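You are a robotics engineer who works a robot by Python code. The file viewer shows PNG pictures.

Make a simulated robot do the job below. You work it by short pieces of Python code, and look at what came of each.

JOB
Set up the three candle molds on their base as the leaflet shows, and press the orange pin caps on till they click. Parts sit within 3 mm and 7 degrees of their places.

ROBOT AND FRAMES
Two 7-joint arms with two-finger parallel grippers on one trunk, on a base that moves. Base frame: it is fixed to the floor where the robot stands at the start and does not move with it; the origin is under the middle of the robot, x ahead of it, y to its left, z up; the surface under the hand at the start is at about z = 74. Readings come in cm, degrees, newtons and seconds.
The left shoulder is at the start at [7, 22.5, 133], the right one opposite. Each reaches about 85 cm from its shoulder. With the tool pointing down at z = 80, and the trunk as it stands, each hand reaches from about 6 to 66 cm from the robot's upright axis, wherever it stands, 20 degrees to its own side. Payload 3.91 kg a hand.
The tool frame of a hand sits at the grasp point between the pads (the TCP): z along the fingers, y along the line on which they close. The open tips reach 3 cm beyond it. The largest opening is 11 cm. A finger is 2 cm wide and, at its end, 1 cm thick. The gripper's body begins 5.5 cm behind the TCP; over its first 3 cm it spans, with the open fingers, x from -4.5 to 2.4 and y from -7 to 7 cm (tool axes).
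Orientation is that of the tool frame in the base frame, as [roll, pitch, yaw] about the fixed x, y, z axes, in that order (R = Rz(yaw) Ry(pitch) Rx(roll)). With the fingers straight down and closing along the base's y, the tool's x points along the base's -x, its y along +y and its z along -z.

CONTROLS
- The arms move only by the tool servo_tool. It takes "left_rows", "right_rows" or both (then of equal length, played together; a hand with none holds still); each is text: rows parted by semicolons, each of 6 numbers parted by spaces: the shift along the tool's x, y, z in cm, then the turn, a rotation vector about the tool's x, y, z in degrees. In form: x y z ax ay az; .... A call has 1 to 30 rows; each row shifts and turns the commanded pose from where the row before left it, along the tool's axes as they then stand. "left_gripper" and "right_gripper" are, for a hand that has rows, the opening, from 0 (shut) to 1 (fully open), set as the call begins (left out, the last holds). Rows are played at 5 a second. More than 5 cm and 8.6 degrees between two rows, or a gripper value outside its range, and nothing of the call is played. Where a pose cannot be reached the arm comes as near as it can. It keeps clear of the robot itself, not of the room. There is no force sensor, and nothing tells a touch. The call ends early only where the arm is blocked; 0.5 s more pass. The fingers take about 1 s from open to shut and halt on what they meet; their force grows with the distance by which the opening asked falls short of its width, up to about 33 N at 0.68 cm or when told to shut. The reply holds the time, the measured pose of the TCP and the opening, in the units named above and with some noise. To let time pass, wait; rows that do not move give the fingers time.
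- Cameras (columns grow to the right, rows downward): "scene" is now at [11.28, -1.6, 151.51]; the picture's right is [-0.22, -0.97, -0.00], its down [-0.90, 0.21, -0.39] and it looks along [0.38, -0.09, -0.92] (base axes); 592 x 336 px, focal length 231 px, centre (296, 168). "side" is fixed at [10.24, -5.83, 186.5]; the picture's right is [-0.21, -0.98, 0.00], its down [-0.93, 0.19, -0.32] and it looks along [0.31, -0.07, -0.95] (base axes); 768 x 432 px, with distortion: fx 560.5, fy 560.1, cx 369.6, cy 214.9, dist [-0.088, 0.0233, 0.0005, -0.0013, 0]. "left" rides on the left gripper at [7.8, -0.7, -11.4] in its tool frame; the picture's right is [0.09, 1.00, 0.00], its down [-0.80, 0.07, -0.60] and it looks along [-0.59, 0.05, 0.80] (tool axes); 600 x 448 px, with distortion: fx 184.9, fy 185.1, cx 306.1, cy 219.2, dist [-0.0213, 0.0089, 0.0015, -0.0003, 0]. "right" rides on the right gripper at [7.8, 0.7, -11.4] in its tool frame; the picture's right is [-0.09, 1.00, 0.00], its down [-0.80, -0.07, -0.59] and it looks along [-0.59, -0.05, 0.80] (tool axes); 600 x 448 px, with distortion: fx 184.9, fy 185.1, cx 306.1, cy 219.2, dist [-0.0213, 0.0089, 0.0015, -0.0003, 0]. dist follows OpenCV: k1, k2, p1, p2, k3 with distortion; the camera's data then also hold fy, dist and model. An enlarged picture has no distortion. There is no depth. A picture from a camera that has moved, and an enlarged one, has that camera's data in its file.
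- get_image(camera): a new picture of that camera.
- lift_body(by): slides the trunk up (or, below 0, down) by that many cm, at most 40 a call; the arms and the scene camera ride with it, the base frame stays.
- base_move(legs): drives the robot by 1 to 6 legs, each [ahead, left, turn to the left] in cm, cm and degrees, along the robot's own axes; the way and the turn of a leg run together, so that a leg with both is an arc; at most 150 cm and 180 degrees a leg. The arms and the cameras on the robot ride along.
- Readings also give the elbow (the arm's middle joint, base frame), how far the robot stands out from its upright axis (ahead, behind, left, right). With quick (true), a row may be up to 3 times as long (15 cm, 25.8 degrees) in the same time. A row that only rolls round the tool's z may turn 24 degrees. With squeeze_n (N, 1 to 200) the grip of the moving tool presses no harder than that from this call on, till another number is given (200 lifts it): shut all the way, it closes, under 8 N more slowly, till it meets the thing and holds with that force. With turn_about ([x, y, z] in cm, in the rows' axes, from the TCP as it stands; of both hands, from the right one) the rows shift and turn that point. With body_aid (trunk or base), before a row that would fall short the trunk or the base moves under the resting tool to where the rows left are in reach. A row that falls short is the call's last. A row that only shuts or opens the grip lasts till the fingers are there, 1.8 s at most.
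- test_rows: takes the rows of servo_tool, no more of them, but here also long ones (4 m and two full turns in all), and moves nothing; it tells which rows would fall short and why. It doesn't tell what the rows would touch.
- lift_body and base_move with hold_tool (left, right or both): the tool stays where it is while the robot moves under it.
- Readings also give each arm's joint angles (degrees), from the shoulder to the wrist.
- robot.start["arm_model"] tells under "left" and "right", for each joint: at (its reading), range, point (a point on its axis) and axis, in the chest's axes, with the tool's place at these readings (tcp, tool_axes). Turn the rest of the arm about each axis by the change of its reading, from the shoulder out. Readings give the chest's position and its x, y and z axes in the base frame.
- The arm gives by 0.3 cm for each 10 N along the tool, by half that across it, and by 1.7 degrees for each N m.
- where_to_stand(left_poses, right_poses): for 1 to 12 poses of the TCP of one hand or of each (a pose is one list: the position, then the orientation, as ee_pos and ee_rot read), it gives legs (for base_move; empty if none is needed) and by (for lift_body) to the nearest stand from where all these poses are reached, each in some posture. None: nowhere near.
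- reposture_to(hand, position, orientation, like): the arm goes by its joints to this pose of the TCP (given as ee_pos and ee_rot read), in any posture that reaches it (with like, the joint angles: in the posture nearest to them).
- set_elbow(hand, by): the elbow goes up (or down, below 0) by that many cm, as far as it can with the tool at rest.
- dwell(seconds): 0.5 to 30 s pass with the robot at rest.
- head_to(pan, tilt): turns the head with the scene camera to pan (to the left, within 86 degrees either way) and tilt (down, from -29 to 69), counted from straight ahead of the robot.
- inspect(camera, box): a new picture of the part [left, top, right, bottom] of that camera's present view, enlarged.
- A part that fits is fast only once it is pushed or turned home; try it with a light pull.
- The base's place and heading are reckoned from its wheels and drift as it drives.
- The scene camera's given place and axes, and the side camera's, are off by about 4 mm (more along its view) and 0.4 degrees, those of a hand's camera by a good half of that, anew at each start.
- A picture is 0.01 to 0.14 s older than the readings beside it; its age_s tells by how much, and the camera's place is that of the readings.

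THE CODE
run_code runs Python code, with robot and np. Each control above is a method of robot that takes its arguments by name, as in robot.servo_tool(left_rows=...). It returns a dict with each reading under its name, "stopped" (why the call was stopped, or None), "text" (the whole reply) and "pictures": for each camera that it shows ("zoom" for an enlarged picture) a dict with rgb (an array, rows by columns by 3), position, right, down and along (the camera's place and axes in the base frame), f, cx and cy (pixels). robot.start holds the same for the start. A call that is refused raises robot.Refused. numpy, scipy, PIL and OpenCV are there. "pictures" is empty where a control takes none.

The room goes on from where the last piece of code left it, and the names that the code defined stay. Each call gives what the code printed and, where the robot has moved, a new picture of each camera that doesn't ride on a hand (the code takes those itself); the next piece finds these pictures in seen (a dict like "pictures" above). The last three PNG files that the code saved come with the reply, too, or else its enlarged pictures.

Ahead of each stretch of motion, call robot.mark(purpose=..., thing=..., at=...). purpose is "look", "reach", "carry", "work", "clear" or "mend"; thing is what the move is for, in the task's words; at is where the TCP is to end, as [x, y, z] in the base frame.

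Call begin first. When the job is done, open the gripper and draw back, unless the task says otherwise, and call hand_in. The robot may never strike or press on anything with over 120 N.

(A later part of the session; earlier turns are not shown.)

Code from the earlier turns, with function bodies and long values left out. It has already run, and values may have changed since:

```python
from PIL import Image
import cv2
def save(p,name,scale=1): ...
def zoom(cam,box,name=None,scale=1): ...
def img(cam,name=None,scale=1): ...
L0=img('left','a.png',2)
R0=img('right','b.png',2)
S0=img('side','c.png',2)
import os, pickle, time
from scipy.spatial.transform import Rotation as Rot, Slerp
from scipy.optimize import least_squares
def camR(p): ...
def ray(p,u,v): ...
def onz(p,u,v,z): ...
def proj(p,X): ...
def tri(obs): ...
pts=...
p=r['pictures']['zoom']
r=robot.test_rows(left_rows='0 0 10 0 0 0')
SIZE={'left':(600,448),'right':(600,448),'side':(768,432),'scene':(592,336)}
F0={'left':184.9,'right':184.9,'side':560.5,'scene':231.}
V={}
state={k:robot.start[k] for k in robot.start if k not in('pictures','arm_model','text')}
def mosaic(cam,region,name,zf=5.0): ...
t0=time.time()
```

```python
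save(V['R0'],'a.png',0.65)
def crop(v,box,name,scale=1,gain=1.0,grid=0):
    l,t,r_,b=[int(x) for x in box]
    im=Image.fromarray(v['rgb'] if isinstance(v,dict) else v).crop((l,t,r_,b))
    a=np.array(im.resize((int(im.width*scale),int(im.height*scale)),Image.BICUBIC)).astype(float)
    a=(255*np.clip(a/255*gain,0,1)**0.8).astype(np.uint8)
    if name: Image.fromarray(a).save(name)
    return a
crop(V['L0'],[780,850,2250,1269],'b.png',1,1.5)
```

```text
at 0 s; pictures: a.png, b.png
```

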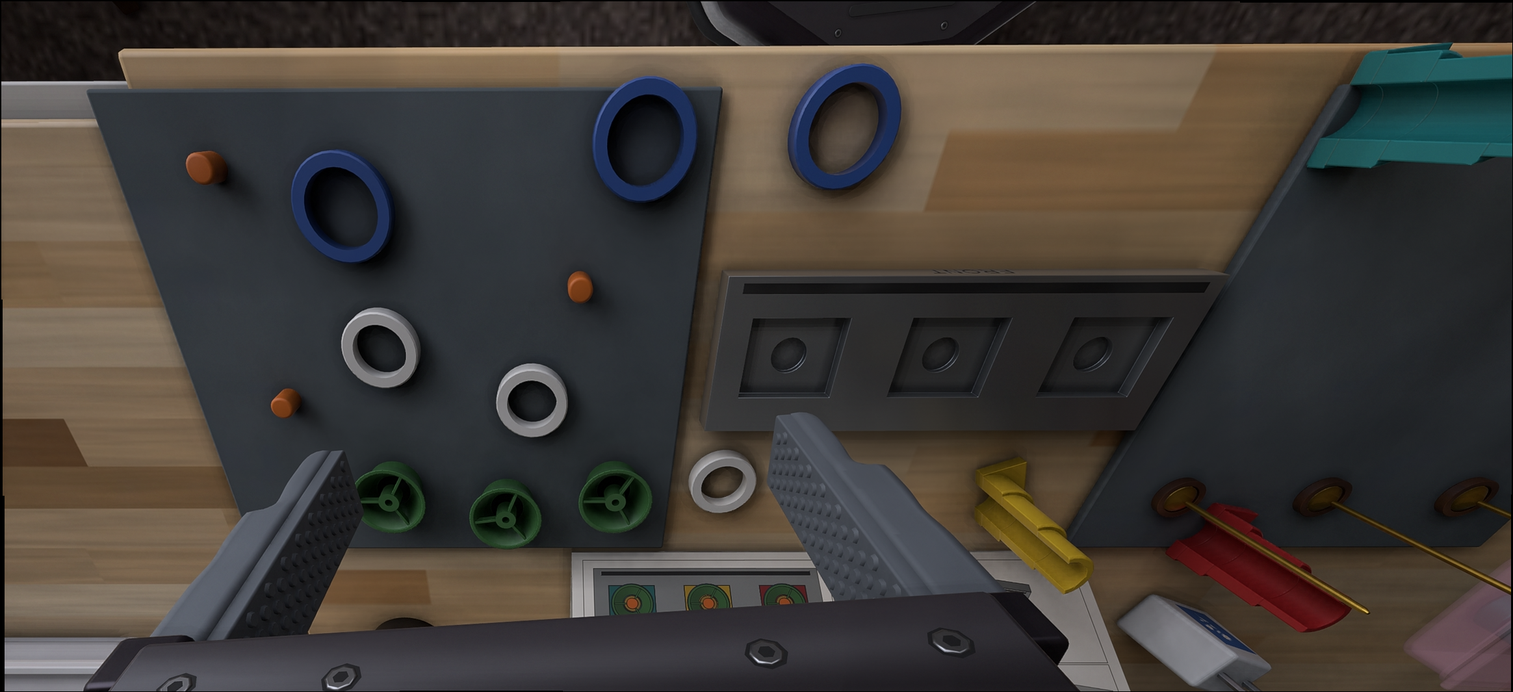

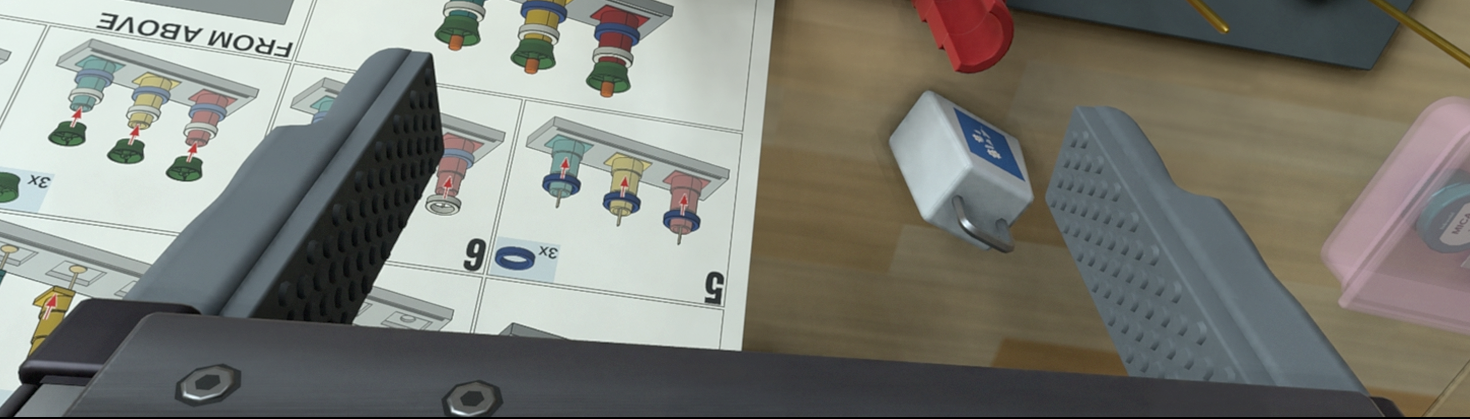

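```python
def eul(r): return Rot.from_euler('xyz',r,degrees=True).as_matrix()
def rv(v): return Rot.from_rotvec(np.radians(v)).as_matrix()
man={
'L0':(0.5,{'bFR':(336,6),'bFL':(794,118),'bBL':(770,277),'bBR':(384,198),'mlFL':(1313,70),'mlBL':(1076,458),'mlBR':(767,405),'mrBL':(414,341),'lfR':(329,336),'lfL':(779,412),'pin2':(1003,439),'pin3':(1138,463),'sFR':(354,18),'sFL':(780,120),'f1':(310,258),'f2':(208,260),'f3':(70,211)}),
'S0':(0.55,{'bBL':(588,296),'bBR':(980,253),'bFR':(1003,379),'bFL':(598,424),'mlBL':(122,220),'mlBR':(558,172),'mlFL':(117,605),'mrBL':(977,126),'mrFL':(1042,499),'mrFR':(1495,444),'lfL':(539,166),'lfR':(1067,110),'pin3':(131,206),'pin2':(292,188),'pin1':(454,171),'f1':(1051,176),'f2':(1151,146),'sFR':(989,376),'sFL':(612,418)}),
'C0':(0.8,{'bBL':(561,304),'bBR':(889,264),'bFR':(916,365),'bFL':(571,409),'mlBL':(168,253),'mlBR':(535,210),'mrBL':(877,168),'lfL':(519,206),'lfR':(948,157),'pin3':(156,213),'pin2':(301,197),'pin1':(444,180),'f1':(944,200),'f2':(1024,175)}),
'R0':(0.65,{'bFR':(727,276),'bFL':(1230,275),'bBL':(1135,430),'bBR':(704,430),'mlBL':(1480,546),'mlBR':(1068,546),'mrBL':(662,547),'mrFL':(721,89),'mrFR':(87,91),'lfR':(571,552),'pin1':(1368,611),'f1':(615,501),'f2':(505,520),'f3':(388,501),'sFR':(744,283),'sFL':(1211,282)}),
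}
def toolpose(v):
    h=v['cam'];s=v['state']; return np.array(s[h+'_ee_pos']),eul(s[h+'_ee_rot'])
for n,h in(('L0','left'),('R0','right')):
    v=V[n];P,R=toolpose(v)
    print(n,R.T@(v['position']-P),R.T@camR(v))
    tips=np.array([[1,-5.5,3],[-1,-5.5,3],[1,5.5,3],[-1,5.5,3]])
    print(proj(v,tips@R.T+P)-([780,850] if n=='L0' else 0))
crop(V['R0'],[380,600,1550,1000],'b.png',1.3,1.5)
```

```text
L0 [  7.74   -0.73  -11.394] [[ 0.088 -0.799 -0.594]
 [ 0.996  0.071  0.052]
 [ 0.001 -0.597  0.803]]
[[ 433.836   50.022]
 [ 447.172  154.986]
 [1083.271  103.156]
 [1050.938  200.934]]
R0 [  7.758   0.903 -11.385] [[-0.09  -0.801 -0.592]
 [ 0.996 -0.072 -0.054]
 [ 0.    -0.595  0.804]]
[[ 511.102  704.273]
 [ 544.028  801.669]
 [1159.26   650.444]
 [1146.857  755.183]]
at 0 s; pictures: b.png
```

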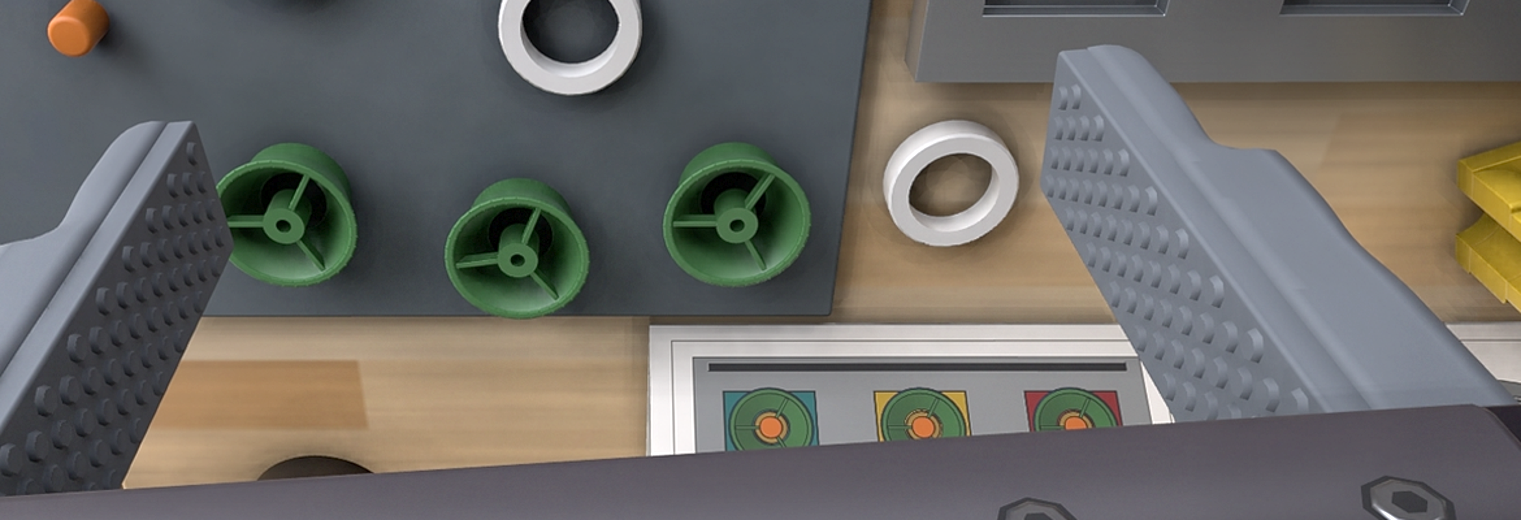

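```python
HE0={'left':(np.array([7.8,-0.7,-11.4]),None),'right':(np.array([7.8,0.7,-11.4]),None)}
def orth(M):
    U,_,Vt=np.linalg.svd(M); return U@Vt
a=np.radians(5.08)
RL=orth(np.array([[0.089,-0.80,-0.593],[0.996,0.0715,0.053],[0,-0.596,0.803]]))
RR=np.diag([1,-1,1])@RL@np.diag([-1,1,1])
HE0={'left':(np.array([7.8,-0.7,-11.4]),RL),'right':(np.array([7.8,0.7,-11.4]),RR)}
obs={n:{k:(np.array(u)+0.5)/s-0.5 for k,u in d.items()} for n,(s,d) in man.items()}
fing={'L0':np.array([[430,55],[445,150],[1077,109],[1046,196]])+[780,850.],
      'R0':np.array([[528.5,693.8],[560,788.5],[1195.4,640],[1181.5,746]])}
def pp(v,C,R,X):
    c=(np.atleast_2d(X)-C)@R; return np.c_[c[:,0]/c[:,2]*v['f']+v['cx'],c[:,1]/c[:,2]*v['f']+v['cy']]
names=sorted({k for d in obs.values() for k in d})
X0=np.array([tri([(V[n],*obs[n][k]) for n in obs if k in obs[n]])[0] for k in names])
def cams(x):
    out={}
    for i,(n,h) in enumerate((('L0','left'),('R0','right'))):
        P,R=toolpose(V[n]);d=x[6*i:6*i+6];e=x[24+6*i:30+6*i]
        P=P+e[:3];R=R@rv(e[3:])
        out[n]=(P+R@(HE0[h][0]+d[:3]),R@HE0[h][1]@rv(d[3:]),P,R)
    for i,n in((2,'S0'),(3,'C0')):
        d=x[6*i:6*i+6];out[n]=(V[n]['position']+d[:3],camR(V[n])@rv(d[3:]))
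    return out
def res(x):
    c=cams(x);X=x[39:].reshape(-1,3);r=[]
    for n in obs:
        idx=[names.index(k) for k in obs[n]]
        r+=list(((pp(V[n],*c[n][:2],X[idx])-np.array(list(obs[n].values())))/1.5).ravel())
    w,zt,hw=x[36:39]
    for n in fing:
        tips=np.array([[1+w,-5.5-hw,3+zt],[-1-w,-5.5-hw,3+zt],[1+w,5.5+hw,3+zt],[-1-w,5.5+hw,3+zt]])
        r+=list(((pp(V[n],*c[n][:2],tips@c[n][3].T+c[n][2])-fing[n])/1.5).ravel())
    r+=list(x[:12]/np.tile([.15,.15,.15,.25,.25,.25],2))+list(x[12:24]/np.tile([.4,.4,.6,.4,.4,.4],2))+list(x[24:36]/np.tile([.05,.05,.05,.1,.1,.1],2))+list(x[36:39]/0.05)
    for g in(['bFR','bFL','bBL','bBR','sFR','sFL'],['mlFL','mlBL','mlBR','mrBL','mrFL','mrFR'],['pin1','pin2','pin3'],['f1','f2','f3']):
        z=X[[names.index(k) for k in g],2];r+=list((z-z.mean())/0.03)
    return np.array(r)
s=least_squares(res,np.r_[np.zeros(39),X0.ravel()],loss='soft_l1')
print(s.cost,len(s.fun));print(s.x[:36].reshape(-1,6),s.x[36:39])
XP=dict(zip(names,s.x[39:].reshape(-1,3)))
for k in XP:print(k,XP[k])
c=cams(s.x)
for n in c: V[n]['C'],V[n]['R']=c[n][:2]
x_init=s.x.copy()
```

```text
34.137279525349015 205
[[ 0.026  0.013 -0.138 -0.068 -0.004 -0.017]
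 [-0.333 -0.211  0.191  0.099 -0.199 -0.153]
 [-0.096 -0.167  0.166 -0.035 -0.266 -0.265]
 [-0.283  0.372 -0.981 -0.376  0.283 -0.158]
 [ 0.003 -0.004 -0.003  0.003  0.004  0.001]
 [ 0.003  0.002  0.006 -0.003  0.021  0.019]] [-0.061 -0.004  0.034]
bBL [47.471 -0.183 75.731]
bBR [ 44.883 -30.142  75.732]
bFL [37.586  0.688 75.722]
bFR [ 34.989 -29.355  75.715]
f1 [ 49.307 -36.586  77.204]
f2 [ 50.207 -44.763  77.2  ]
f3 [ 47.777 -53.098  77.205]
lfL [59.255  1.87  74.35 ]
lfR [ 55.713 -40.162  74.208]
mlBL [61.373 34.399 74.336]
mlBR [58.51   0.562 74.345]
mlFL [31.724 36.816 74.339]
mrBL [ 55.705 -32.676  74.34 ]
mrFL [ 25.939 -30.166  74.335]
mrFR [ 23.093 -63.979  74.34 ]
pin1 [54.034  6.694 88.184]
pin2 [55.029 17.782 88.186]
pin3 [55.955 28.776 88.191]
sFL [37.813 -0.324 75.737]
sFR [ 35.433 -28.382  75.734]
at 0 s; pictures: none, as the robot has not moved
```

```python
def P2(v,X): return pp(v,v['C'],v['R'],np.array(X,float))
def RAY(v,u,w):
    d=v['R']@np.array([(u-v['cx'])/v['f'],(w-v['cy'])/v['f'],1]);return v['C'],d/np.linalg.norm(d)
def ONZ(v,u,w,z):
    o,d=RAY(v,u,w);return o+d*(z-o[2])/d[2]
def TRI(obs):
    A=np.zeros((3,3));b=np.zeros(3);rs=[RAY(*o) for o in obs]
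    for o,d in rs:
        M=np.eye(3)-np.outer(d,d);A+=M;b+=M@o
    X=np.linalg.solve(A,b)
    return X,[round(float(np.linalg.norm(np.cross(X-o,d))),2) for o,d in rs]
CR={}
def around(v,X,half,out=700,gain=1.6,key=None):
    u=P2(v,X)[0]; h=half*v['f']/((np.array(X)-v['C'])@v['R'])[2]
    s=out/(2*h); M=np.array([[s,0,out/2-s*u[0]],[0,s,out/2-s*u[1]]])
    a=cv2.warpAffine(v['rgb'],M,(out,out),flags=cv2.INTER_CUBIC)
    w=dict(v);w.update(rgb=(255*np.clip(a/255*gain,0,1)**0.8).astype(np.uint8),f=v['f']*s,cx=s*v['cx']+M[0,2],cy=s*v['cy']+M[1,2])
    if key: CR[key]=w
    return w
def sheet(ws,name,cols=2):
    ims=[w['rgb'] if isinstance(w,dict) else w for w in ws]
    while len(ims)%cols: ims.append(np.zeros_like(ims[0]))
    Image.fromarray(np.vstack([np.hstack(ims[i:i+cols]) for i in range(0,len(ims),cols)])).save(name)
sheet([around(V[n],[34.5,29.5,78.5],6,key=n+'r') for n in('S0','C0')],'a.png')
sheet([around(V['L0'],[34.5,29.5,78.5],9,key='L0r'),around(V['L0'],[31,17,78.5],9,key='L0y')],'b.png')
sheet([around(V[n],[31,17,78.5],6,key=n+'y') for n in('S0','C0')],'c.png')
```

```text
at 0 s; pictures: a.png, b.png, c.png
```

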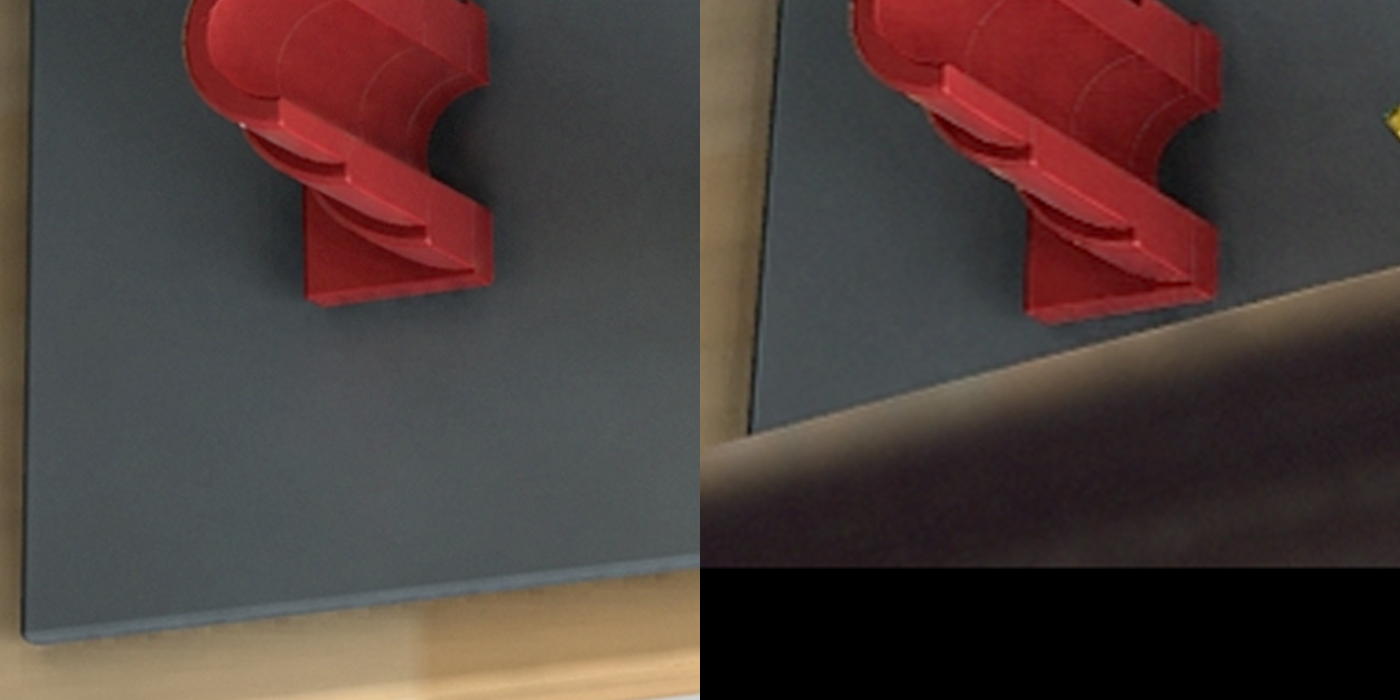

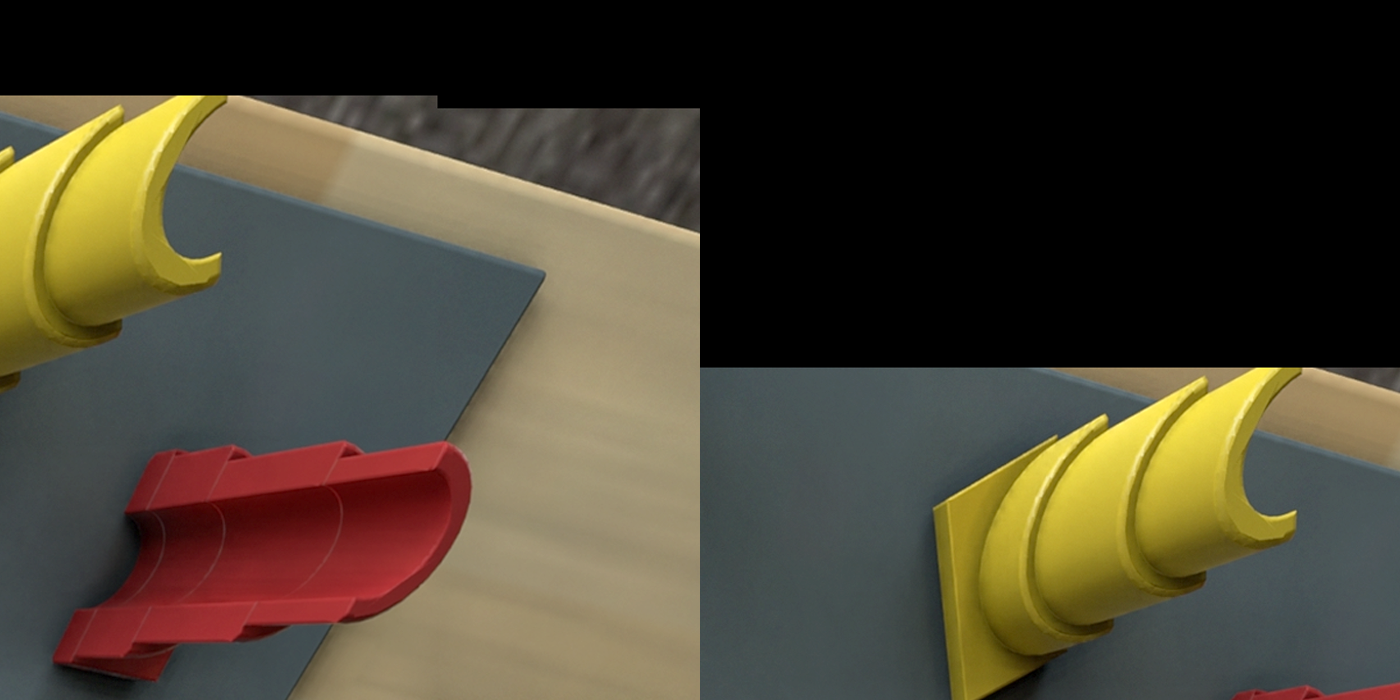

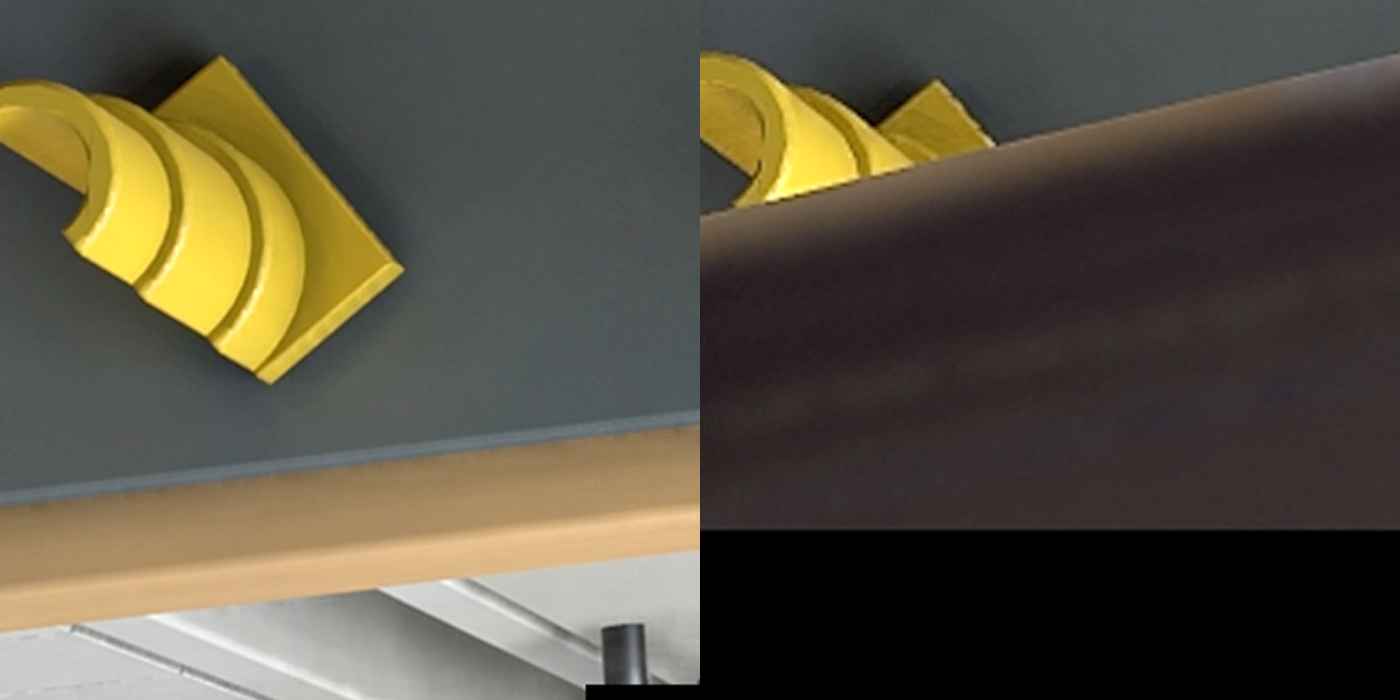

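```python
A=ONZ(CR['S0r'],492,213,74.34);B=ONZ(CR['S0r'],489,86,74.34);Cc=ONZ(CR['S0r'],492,284,74.34);D=ONZ(CR['S0r'],324,305,74.34)
print(A,B,Cc,D)
print(ONZ(CR['L0r'],126,513,74.34),ONZ(CR['L0r'],76,611,74.34),ONZ(CR['L0r'],152,457,74.34),ONZ(CR['L0r'],53,661,74.34))
print(TRI([(CR['S0r'],281,100),(CR['L0r'],436,468),(CR['C0r'],945-700,65)]))
a=ONZ(CR['L0r'],126,513,74.34);b=ONZ(CR['L0r'],53,661,74.34);e=(b-a)/np.linalg.norm(b-a);n=np.cross(e,[0,0,1]);m=(a+ONZ(CR['L0r'],76,611,74.34))/2
def onpl(v,u,w,p0,n):
    o,d=RAY(v,u,w);return o+d*((p0-o)@n)/(d@n)
for q in[(152,457),(177,453),(213,502),(234,447),(228,462),(325,485),(345,442),(339,457),(436,468),(446,442),(355,598),(338,622),(150,511),(100,609),(76,657),(134,643),(235,640),(247,625)]:
    X=onpl(CR['L0r'],*q,m,n);print(q,round((X-m)@e,2),round(X[2]-74.34,2))
y1=[ONZ(CR['S0y'],*q,74.34) for q in[(271,385),(405,269),(225,57)]];print(y1,np.linalg.norm(y1[0]-y1[1]),np.linalg.norm(y1[2]-y1[1]))
```

```text
[37.384 28.159 74.34 ] [39.699 27.999 74.34 ] [36.108 28.277 74.34 ] [36.333 31.252 74.34 ]
[37.544 28.204 74.34 ] [39.906 27.999 74.34 ] [36.28 28.24 74.34] [41.176 27.968 74.34 ]
(array([37.448, 28.209, 84.866]), [0.07, 0.04, 0.04])
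(152, 457) -2.46 -0.04
(177, 453) -2.44 1.03
(213, 502) -1.16 3.65
(234, 447) -2.34 3.34
(228, 462) -2.02 3.41
(325, 485) -1.2 7.47
(345, 442) -2.02 7.32
(339, 457) -1.74 7.41
(436, 468) -1.24 10.59
(446, 442) -1.7 10.43
(355, 598) 1.12 10.5
(338, 622) 1.59 10.43
(150, 511) -1.15 1.12
(100, 609) 1.15 1.09
(76, 657) 2.35 1.09
(134, 643) 2.0 3.43
(235, 640) 1.94 7.37
(247, 625) 1.62 7.5
[array([31.467, 19.337, 74.34 ]), array([33.039, 16.744, 74.34 ]), array([37.496, 19.452, 74.34 ])] 3.0325222765809614 5.215693261812249
at 0 s; pictures: none, as the robot has not moved
```

```python
AM=robot.start['arm_model']
def fk(h,q,chest=None):
    m=AM[h];R=np.eye(3);t=np.zeros(3);pts=[]
    for i in range(7):
        ax=np.array(m['axis'][i]);ax=ax/np.linalg.norm(ax);p=np.array(m['point'][i])
        pts.append(R@p+t)
        Ri=rv(ax*(q[i]-m['at'][i]));t=R@(p-Ri@p)+t;R=R@Ri
    P=R@np.array(m['tcp'])+t;Rt=R@orth(np.array(m['tool_axes']).T)
    c=np.array(state['chest position']) if chest is None else np.array(chest);A=orth(np.array(state['chest axes']).T)
    return c+A@P,A@Rt,np.array([c+A@p for p in pts])
print(fk('left',state['left_joint angles'])[0],fk('right',state['right_joint angles'])[0])
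def Rdown(yaw,tilt=0):
    # tilt>0: camera side swings over the tips
    return eul([180,0,yaw])@rv([0,tilt,0])
def ik(h,P,R,q0=None,chest=None):
    m=AM[h];lo,hi=np.array(m['range']).T;q0=np.clip(np.array(state[h+'_joint angles'] if q0 is None else q0,float),lo+.1,hi-.1)
    def f(q):
        p,r,_=fk(h,q,chest);return np.r_[p-P,0.3*np.degrees(Rot.from_matrix(r.T@R).as_rotvec()),0.002*(q-q0)]
    s=least_squares(f,q0,bounds=(lo,hi));return s.x,np.linalg.norm(s.fun[:6])
def pose6(P,R): return [float(x) for x in np.r_[P,Rot.from_matrix(R).as_euler('xyz',degrees=True)]]
for name,P,yaw in[('pockR',[40.3,-24.8,86],85),('pockR hi',[40.3,-24.8,99],85),('pockM',[41.2,-14.8,86],85),('pin3',[56,28.8,87],150),('pin1',[54,6.7,87],150),('red',[38.7,29,85],85)]:
    for ch in([0.46,-0.23,132.94],[0.46,-0.23,122],[0.46,-8,132.94],[0.46,-8,126]):
        q,e=ik('left',np.array(P),Rdown(yaw),chest=ch);print(name,ch,q.round(0),round(e,2))
print(robot.where_to_stand(left_poses=[pose6([40.3,-25.8,85],Rdown(85)),pose6([40.3,-25.8,99],Rdown(85)),pose6([56,28.8,87],Rdown(150)),pose6([48,33,85],Rdown(150))])['text'])
print(Rdown(180,20))
```

```text
[ 50.746   0.002 109.267] [ 33.328 -39.431 103.994]
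pockR [0.46, -0.23, 132.94] [ 28. -23. -53.  51. -34. -75.  -5.] 3.19
pockR [0.46, -0.23, 122] [ 71. -23. -86.  53. -78. -20.  66.] 3.33
pockR [0.46, -8, 132.94] [ 61. -23. -92.  40. -74. -24.  55.] 0.04
pockR [0.46, -8, 126] [  83.  -23. -113.   58.  -70.    5.   78.] 0.01
pockR hi [0.46, -0.23, 132.94] [ 76. -23. -88.  55. -79. -15.  70.] 3.29
pockR hi [0.46, -0.23, 122] [ 99. -23. -94.  63. -78.  11.  82.] 3.14
pockR hi [0.46, -8, 132.94] [  99.  -23. -116.   68.  -65.   18.   88.] 0.0
pockR hi [0.46, -8, 126] [ 108.  -21. -112.   72.  -67.   25.   90.] 0.0
pockM [0.46, -0.23, 132.94] [  77.  -23. -122.   52.  -62.    6.   75.] 0.01
pockM [0.46, -0.23, 122] [  99.  -21. -121.   71.  -60.   18.   89.] 0.0
pockM [0.46, -8, 132.94] [  88.  -12. -131.   75.  -50.    8.   86.] 0.0
pockM [0.46, -8, 126] [  95.   -7. -123.   83.  -57.    9.   87.] 0.0
pin3 [0.46, -0.23, 132.94] [  86.   30. -129.   63.  -51.   14.   99.] 0.0
pin3 [0.46, -0.23, 122] [  98.   38. -122.   74.  -65.   13.   98.] 0.0
pin3 [0.46, -8, 132.94] [  87.   35. -133.   58.  -49.   19.   91.] 0.0
pin3 [0.46, -8, 126] [  95.   41. -129.   67.  -58.   17.   89.] 0.0
pin1 [0.46, -0.23, 132.94] [  83.    6. -123.   60.  -57.   10.  119.] 0.0
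pin1 [0.46, -0.23, 122] [  94.   13. -115.   73.  -68.   11.  121.] 0.0
pin1 [0.46, -8, 132.94] [  85.   18. -124.   67.  -55.    8.  114.] 0.0
pin1 [0.46, -8, 126] [  92.   23. -119.   76.  -63.    8.  115.] 0.0
red [0.46, -0.23, 132.94] [  97.   46. -147.  103.  -38.   -6.   47.] 0.0
red [0.46, -0.23, 122] [ 102.   63. -126.  115.  -64.   -6.   44.] 0.0
red [0.46, -8, 132.94] [  98.   58. -147.   99.  -39.   -3.   33.] 0.0
red [0.46, -8, 126] [ 100.   70. -132.  106.  -58.   -5.   29.] 0.0
legs: [[0.0, 0.0, -30.0]]
by: -10.0
[[-0.94   0.    -0.342]
 [ 0.     1.     0.   ]
 [ 0.342  0.    -0.94 ]]
at 0 s; pictures: scene, side
```

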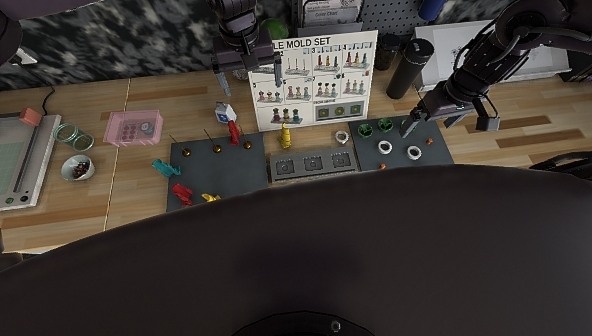

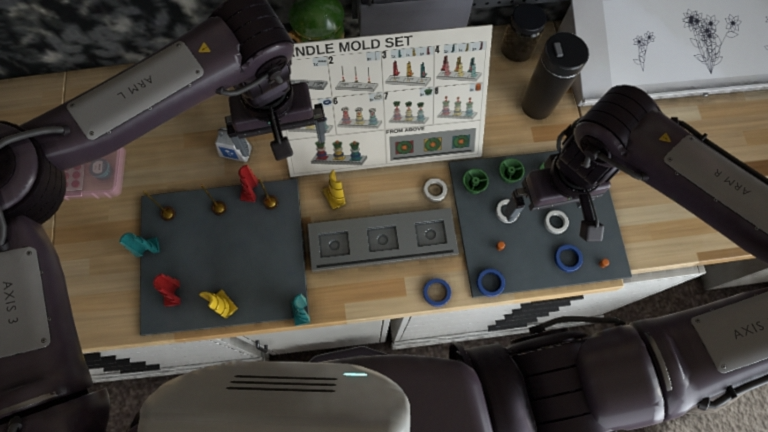

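```python
print('chair leg',onz(R0,178,52,0),onz(R0,130,0,30))
print('base outline',[onz(R0,u/2,v/2,25).round(1) for u,v in[(675,20),(690,90),(720,122),(885,122),(935,70),(985,5)]])
print('cab',[onz(S0,u/2,v/2,8).round(1) for u,v in[(790,697),(1000,668),(540,708),(190,760)]])
print('edge',[onz(S0,u/2,v/2,74).round(1) for u,v in[(170,703),(800,628),(1240,568)]])
crop(S0,[250,300,768,432],'a.png',3,2)
crop(R0,[0,0,600,120],'b.png',2.6,2)
```

```text
chair leg [  8.322 -97.285  -0.   ] [  0.746 -90.488  30.   ]
base outline [array([  6.9, -26.5,  25. ]), array([ 15.7, -23.7,  25. ]), array([ 20.6, -17.9,  25. ]), array([23.3, 12.9, 25. ]), array([16.9, 19.2, 25. ]), array([10.1, 23.7, 25. ])]
cab [array([ 24.4, -16.9,   8. ]), array([ 21.8, -50.4,   8. ]), array([30.6, 21.6,  8. ]), array([33.4, 77.1,  8. ])]
edge [array([30.8, 48.1, 74. ]), array([ 25.6, -15.3,  74. ]), array([ 21.9, -61.3,  74. ])]
at 0 s; pictures: a.png, b.png
```

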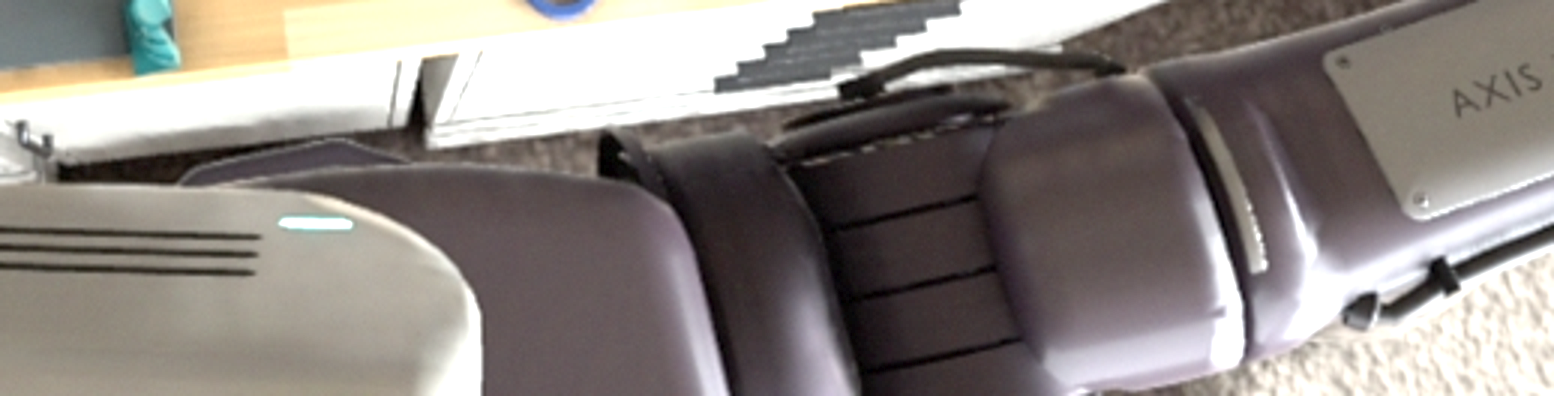

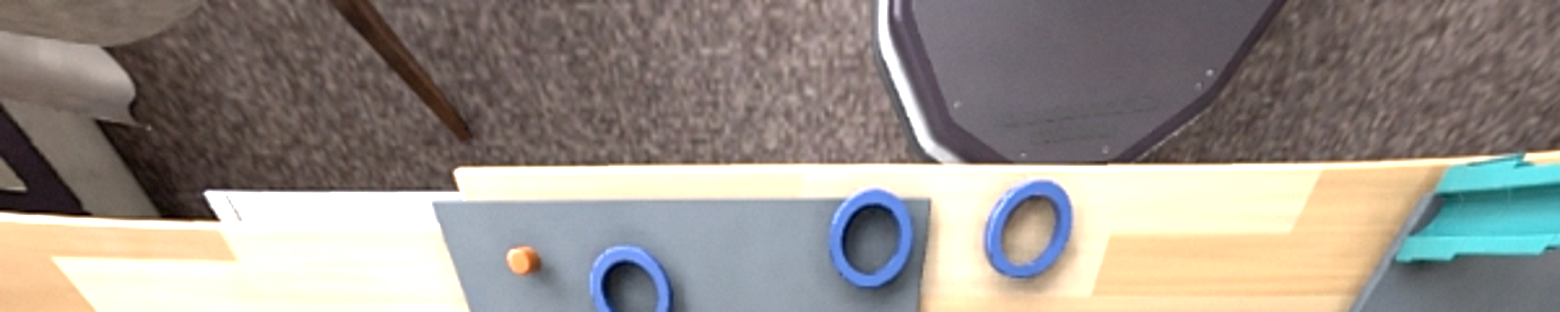

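```python
from scipy.ndimage import map_coordinates, gaussian_filter1d
def seg(a,b,step=0.15,trim=0.1):
    a=np.array(a,float);b=np.array(b,float);L=np.linalg.norm(b-a);n=step if isinstance(step,int) else max(2,int(L/step))
    t=np.linspace(trim/L,1-trim/L,n)[:,None];return np.c_[a+(b-a)*t,np.tile((b-a)/L,(n,1))]
def arc(r,z,a0=0,a1=360,n=48,c=(0,0)):
    a=np.radians(np.linspace(a0,a1,n,endpoint=(a1-a0<360)));return np.c_[c[0]+r*np.cos(a),c[1]+r*np.sin(a),np.full(n,z),-np.sin(a),np.cos(a),np.zeros(n)]
def xf(E,P,R): return np.c_[E[:,:3]@R.T+P,E[:,3:6]@R.T]
def Rz(a): return rv([0,0,a])
def sil(r,z0,z1,cl,n=10,r1=None):
    # silhouette lines of an upright cylinder, camera at cl (local)
    d=np.hypot(cl[0],cl[1]);b=np.arctan2(cl[1],cl[0]);o=np.arccos(min(1,r/max(d,1e-6)))
    return np.vstack([seg([r*np.cos(b+s*o),r*np.sin(b+s*o),z0],[r*np.cos(b+s*o),r*np.sin(b+s*o),z1],n) for s in(1,-1)])
GH=dict(fw=2.45,fl=3.0,fh=1.0,ri=1.18,r1=2.35,r2=2.02,r3=1.7,z1=3.45,z2=7.45,z3=10.55,ch=0.12)
def half_edges(g,cl):
    fw,fl,fh,ri,r1,r2,r3,z1,z2,z3,ch=[g[k] for k in('fw','fl','fh','ri','r1','r2','r3','z1','z2','z3','ch')]
    E=[]
    for z in(0,fh):
        E+=[seg([0,-fw,z],[fl,-fw,z],12),seg([0,fw,z],[fl,fw,z],12),seg([fl,-fw,z],[fl,fw,z],18)]
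    for s in(1,-1):
        E+=[seg([0,s*ri,0],[0,s*fw,0],6),seg([0,s*fw,0],[0,s*fw,fh],4),seg([fl,s*fw,0],[fl,s*fw,fh],4),seg([0,s*ri,0],[0,s*ri,z3],30),
            seg([0,s*r1,fh+.1],[0,s*r1,z1-ch],8),seg([0,s*r2,z1+.1],[0,s*r2,z2-ch],12),seg([0,s*r3,z2+.1],[0,s*r3,z3-ch],12),seg([0,s*ri,z3],[0,s*(r3-ch),z3],3,0.08)]
    E+=[arc(ri,z3,-85,85,20),arc(ri,0,-85,85,16),arc(r3-ch*.3,z3-ch*.3,-85,85,24),arc(r2-ch*.3,z2-ch*.3,-85,85,24),arc(r1-ch*.3,z1-ch*.3,-85,85,24)]
    E+=[sil(r1,fh+.1,z1-.2,cl,8),sil(r2,z1+.1,z2-.2,cl,12),sil(r3,z2+.1,z3-.2,cl,12)]
    return np.vstack(E)
def half_in(g,X,m=0.03):
    x,y,z=X[...,0],X[...,1],X[...,2];r=np.hypot(x,y)
    ro=np.where(z<g['z1']-.1,g['r1'],np.where(z<g['z2']-.1,g['r2'],g['r3']))
    return (x>m)&(r>g['ri']+m)&(z>m)&(((z<g['z3']-.1)&(r<ro-m))|((z<g['fh']-m)&(x<g['fl']-m)&(abs(y)<g['fw']-m)))
def visible(E,cl,inside,L=14):
    d=cl-E[:,:3];d/=np.linalg.norm(d,axis=1)[:,None];t=np.r_[np.arange(0.06,1,0.04),np.arange(1,L,0.1)]
    return ~inside(E[:,None,:3]+d[:,None]*t[None,:,None]).any(1)
def half_vis(g,E,cl): return visible(E,cl,lambda X:half_in(g,X))&(E[:,0]>-1e-6)
def find_edges(v,C,R,E,wcm,thr=2.0,sig=1.0,feat=None):
    u=pp(v,C,R,E[:,:3]);t=pp(v,C,R,E[:,:3]+0.01*E[:,3:6])-u;tn=np.linalg.norm(t,axis=1);t/=tn[:,None]+1e-12;n=np.c_[-t[:,1],t[:,0]]
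    dep=((E[:,:3]-C)@R)[:,2];sc=v['f']/dep;w=np.maximum(wcm*sc,2.5)
    W=int(np.ceil(min(w.max(),60)))+4;s=np.arange(-W,W+.01,0.5)
    if 'fl' not in v: v['fl']=np.sqrt(v['rgb'].astype(np.float32)/255)*255
    im=v['fl'] if feat is None else feat(v['rgb'].astype(np.float32));H,Wd=im.shape[:2]
    pr=0;mn=1e9
    for k in(-2,-1,0,1,2):
        q=(u[:,None]+n[:,None]*s[None,:,None]+t[:,None]*k).astype(np.float32)
        a=cv2.remap(im,q[...,0],q[...,1],cv2.INTER_LINEAR);a=a.reshape(len(u),len(s),-1);pr=pr+a/5
    g=np.linalg.norm(gaussian_filter1d(pr,2*sig,axis=1,order=1)*2,axis=2)
    pk=(g>=np.roll(g,1,1))&(g>np.roll(g,-1,1))&(abs(s)[None]<=w[:,None])
    sc_=np.where(pk,g*np.exp(-0.5*(s[None]/w[:,None])**2*1.5),0);i=sc_.argmax(1);ar=np.arange(len(u));i=np.clip(i,1,len(s)-2)
    a,b,c=g[ar,i-1],g[ar,i],g[ar,i+1];off=s[i]+0.5*np.clip(0.5*(a-c)/(a-2*b+c-1e-9),-1,1)
    ui=np.clip(u.round().astype(int),0,[Wd-1,H-1])
    ok=(sc_.max(1)>0)&(b>thr)&(u[:,0]>8)&(u[:,1]>8)&(u[:,0]<Wd-8)&(u[:,1]<H-8)&(dep>1)&(tn>0.002*sc)&(v['rgb'][ui[:,1],ui[:,0]].sum(1)>0)
    return u+n*off[:,None],n,ok,sc
def draw(w,Es,col=(0,255,0),rad=1):
    a=np.ascontiguousarray(w['rgb'])
    for u in P2(w,Es[:,:3]):
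        if np.all(np.abs(u)<1e4): cv2.circle(a,(int(round(u[0]*8)),int(round(u[1]*8))),int(rad*8),col,-1,cv2.LINE_AA,3)
    w['rgb']=a;return w
def efit(items,x0,wins=(0.4,0.25,0.15,0.08),prior=None,thr=2.0,verbose=True):
    # items: list of (view, fn) ; fn(x,full)-> (C,R,E[,vis])
    x=np.array(x0,float)
    for w in wins:
        ms=[]
        for v,fn in items:
            C,R,E,vis=fn(x,True);q,n,ok,sc=find_edges(v,C,R,E,w,thr);ok&=vis;ms.append((q[ok],n[ok],ok,np.maximum(0.5,0.012*sc[ok])))
        def f(x):
            r=[]
            for (v,fn),(q,n,ok,sg) in zip(items,ms):
                C,R,E=fn(x,False)[:3];e=((pp(v,C,R,E[ok,:3])-q)*n).sum(1)/sg
                k=max(1,w/0.08);r.append(np.sign(e)*k*np.sqrt(np.log1p((e/k)**2)))
            if prior: r.append(np.atleast_1d(prior(x)))
            return np.concatenate(r)
        s=least_squares(f,x,max_nfev=25,x_scale='jac');x=s.x
    if verbose: print('n',[int(m[2].sum()) for m in ms],'rms',round(float(np.sqrt(np.mean(s.fun**2))),2))
    return x
def half_item(v,pose,geo=lambda x:GH):
    def fn(x,full):
        P,R=pose(x);g=geo(x);cl=(v['C']-P)@R;E=half_edges(g,cl)
        return v['C'],v['R'],xf(E,P,R),(half_vis(g,E,cl) if full else None)
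    return v,fn
def show_item(it,x,X,half,out=500):
    v,fn=it;C,R,E,vis=fn(x,True);vv=dict(v);vv['C'],vv['R']=C,R
    return draw(around(vv,X,half,out),E[vis],rad=1.0)
S=V['S0']
def hinit(a,b,z):  # two ends of the flat face at floor level; back lies to the right of a->b
    a=ONZ(S,a[0]/.55,a[1]/.55,z);b=ONZ(S,b[0]/.55,b[1]/.55,z);m=(a+b)/2;d=b-a;return [m[0],m[1],np.degrees(np.arctan2(d[1],d[0]))-90,z]
HP={'rF':[38.72,28.1,87,74.34],'yF':[33.7,20.7,-59,74.34]}
def corner_init(c0,c1,z,side):  # c0 flat-face corner, c1 the rear corner on the same side
    a=ONZ(S,c0[0]/.55,c0[1]/.55,z);b=ONZ(S,c1[0]/.55,c1[1]/.55,z);d=(b-a)/np.linalg.norm(b-a);m=a+side*2.45*np.array([-d[1],d[0],0]);return [m[0],m[1],np.degrees(np.arctan2(d[1],d[0])),z]
HP['rB']=corner_init((440,236),(403,234),74.34,-1)
HP['yB']=corner_init((691,245),(660,258),74.0,-1)
HP['tL']=corner_init((160,379),(173,374),74.34,1)
a=ONZ(S,173/.55,374/.55,74.34);b=ONZ(S,170/.55,336/.55,74.34);print(a,b,ONZ(S,160/.55,379/.55,74.34),ONZ(S,112/.55,389/.55,74.34))
HP['tF']=corner_init((595,571),(552,577),74.34,-1)
print(HP)
def hp(x): return np.array([x[0],x[1],x[3]]),Rz(x[2])
sheet([show_item(half_item(S,hp),HP[k],hp(HP[k])[0]+[0,0,5],5.5) for k in HP],'a.png',3)
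```

```text
[48.137 31.522 74.34 ] [51.173 31.505 74.34 ] [47.943 32.513 74.34 ] [47.888 36.108 74.34 ]
{'rF': [38.72, 28.1, 87, 74.34], 'yF': [33.7, 20.7, -59, 74.34], 'rB': [np.float64(57.4457602281933), np.float64(9.691762280154476), np.float64(75.15675626589811), 74.34], 'yB': [np.float64(52.95943346929734), np.float64(-8.090090146918978), np.float64(102.56479388405434), 74.0], 'tL': [np.float64(50.34765620629019), np.float64(32.9831498109627), np.float64(-78.93230945690183), 74.34], 'tF': [np.float64(29.73208613021133), np.float64(2.6682148140368067), np.float64(86.37337022473699), 74.34]}
at 0 s; pictures: a.png
```

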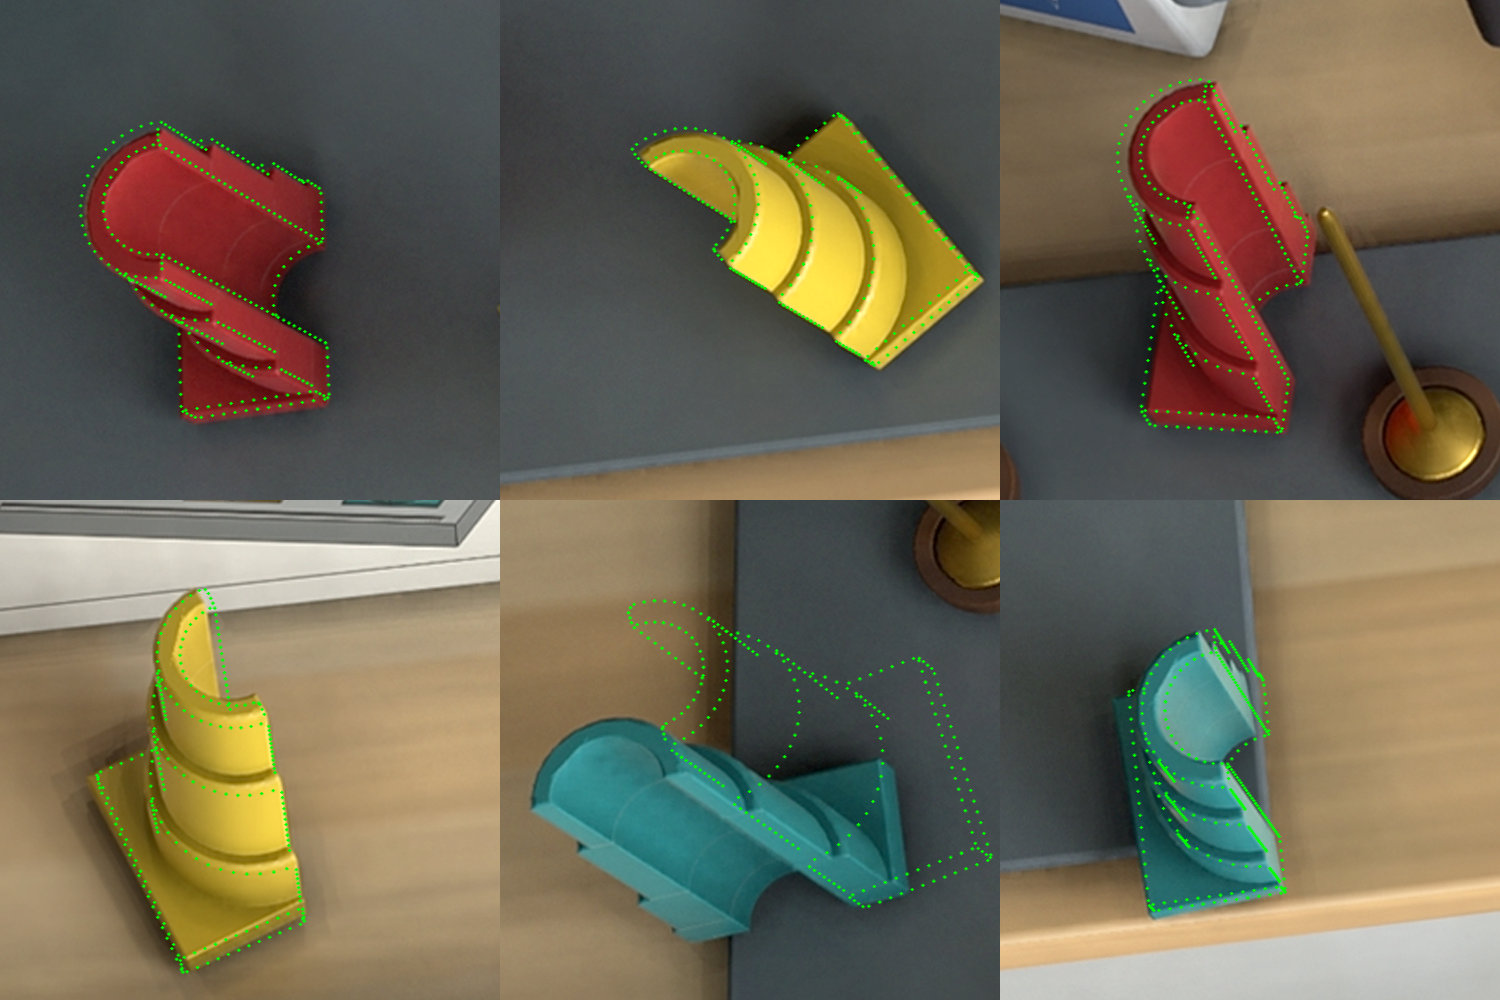

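```python
HP['tL']=[48.0,34.0,0,74.34];HP['yB'][3]=74.3
ks=list(HP);gk=list(GH)
views={'rF':['S0','C0','L0'],'yF':['S0','L0'],'rB':['S0','C0','L0','R0'],'yB':['S0','C0','L0','R0'],'tL':['S0','C0','L0'],'tF':['S0','R0']}
for k in ks:
    x=efit([half_item(V[n],hp) for n in views[k]],HP[k],wins=(0.4,0.25,0.15,0.1));HP[k]=list(x);print(k,x)
its=[half_item(V[n],(lambda x,i=i:hp(x[4*i:4*i+4])),lambda x:dict(zip(gk,x[24:]))) for i,k in enumerate(ks) for n in views[k]]
g0=np.array([GH[k] for k in gk])
x=efit(its,np.r_[np.ravel([HP[k] for k in ks]),g0],wins=(0.15,0.1,0.08),prior=lambda x:(x[24:]-g0)/0.1)
print(x[:24].reshape(6,4),dict(zip(gk,x[24:].round(3))))
for i,k in enumerate(ks):HP[k]=list(x[4*i:4*i+4])
GH.update(dict(zip(gk,x[24:])))
sheet([show_item(half_item(S,hp),HP[k],hp(HP[k])[0]+[0,0,5],5.5) for k in HP],'a.png',3)
sheet([show_item(half_item(V[n],hp),HP[k],hp(HP[k])[0]+[0,0,5],8) for k,n in[('rF','L0'),('yF','L0'),('rB','R0'),('yB','R0'),('tL','L0'),('tF','R0')]],'b.png',3)
```

```text
n [286, 291, 282] rms 1.22
rF [38.665 28.15  86.383 74.146]
n [241, 226] rms 1.29
yF [ 33.628  20.618 -59.406  74.295]
n [294, 298, 284, 286] rms 1.24
rB [57.437  9.531 74.385 74.34 ]
n [234, 242, 247, 280] rms 1.21
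yB [ 53.311  -8.007 106.944  73.668]
n [283, 291, 292] rms 1.14
tL [48.113 34.055  1.863 74.102]
n [207, 176] rms 1.25
tF [29.824  2.86  91.825 74.396]
n [287, 290, 289, 247, 246, 297, 297, 289, 291, 239, 238, 248, 295, 289, 290, 298, 211, 176] rms 0.95
[[ 38.66   28.143  86.22   74.231]
 [ 33.662  20.652 -59.364  74.23 ]
 [ 57.449   9.541  74.059  74.353]
 [ 53.317  -7.993 107.027  73.609]
 [ 48.112  34.054   2.32   74.185]
 [ 29.837   2.88   90.993  74.404]] {'fw': np.float64(2.505), 'fl': np.float64(2.995), 'fh': np.float64(1.016), 'ri': np.float64(1.154), 'r1': np.float64(2.36), 'r2': np.float64(2.007), 'r3': np.float64(1.659), 'z1': np.float64(3.543), 'z2': np.float64(7.584), 'z3': np.float64(10.604), 'ch': np.float64(0.327)}
at 0 s; pictures: a.png, b.png
```

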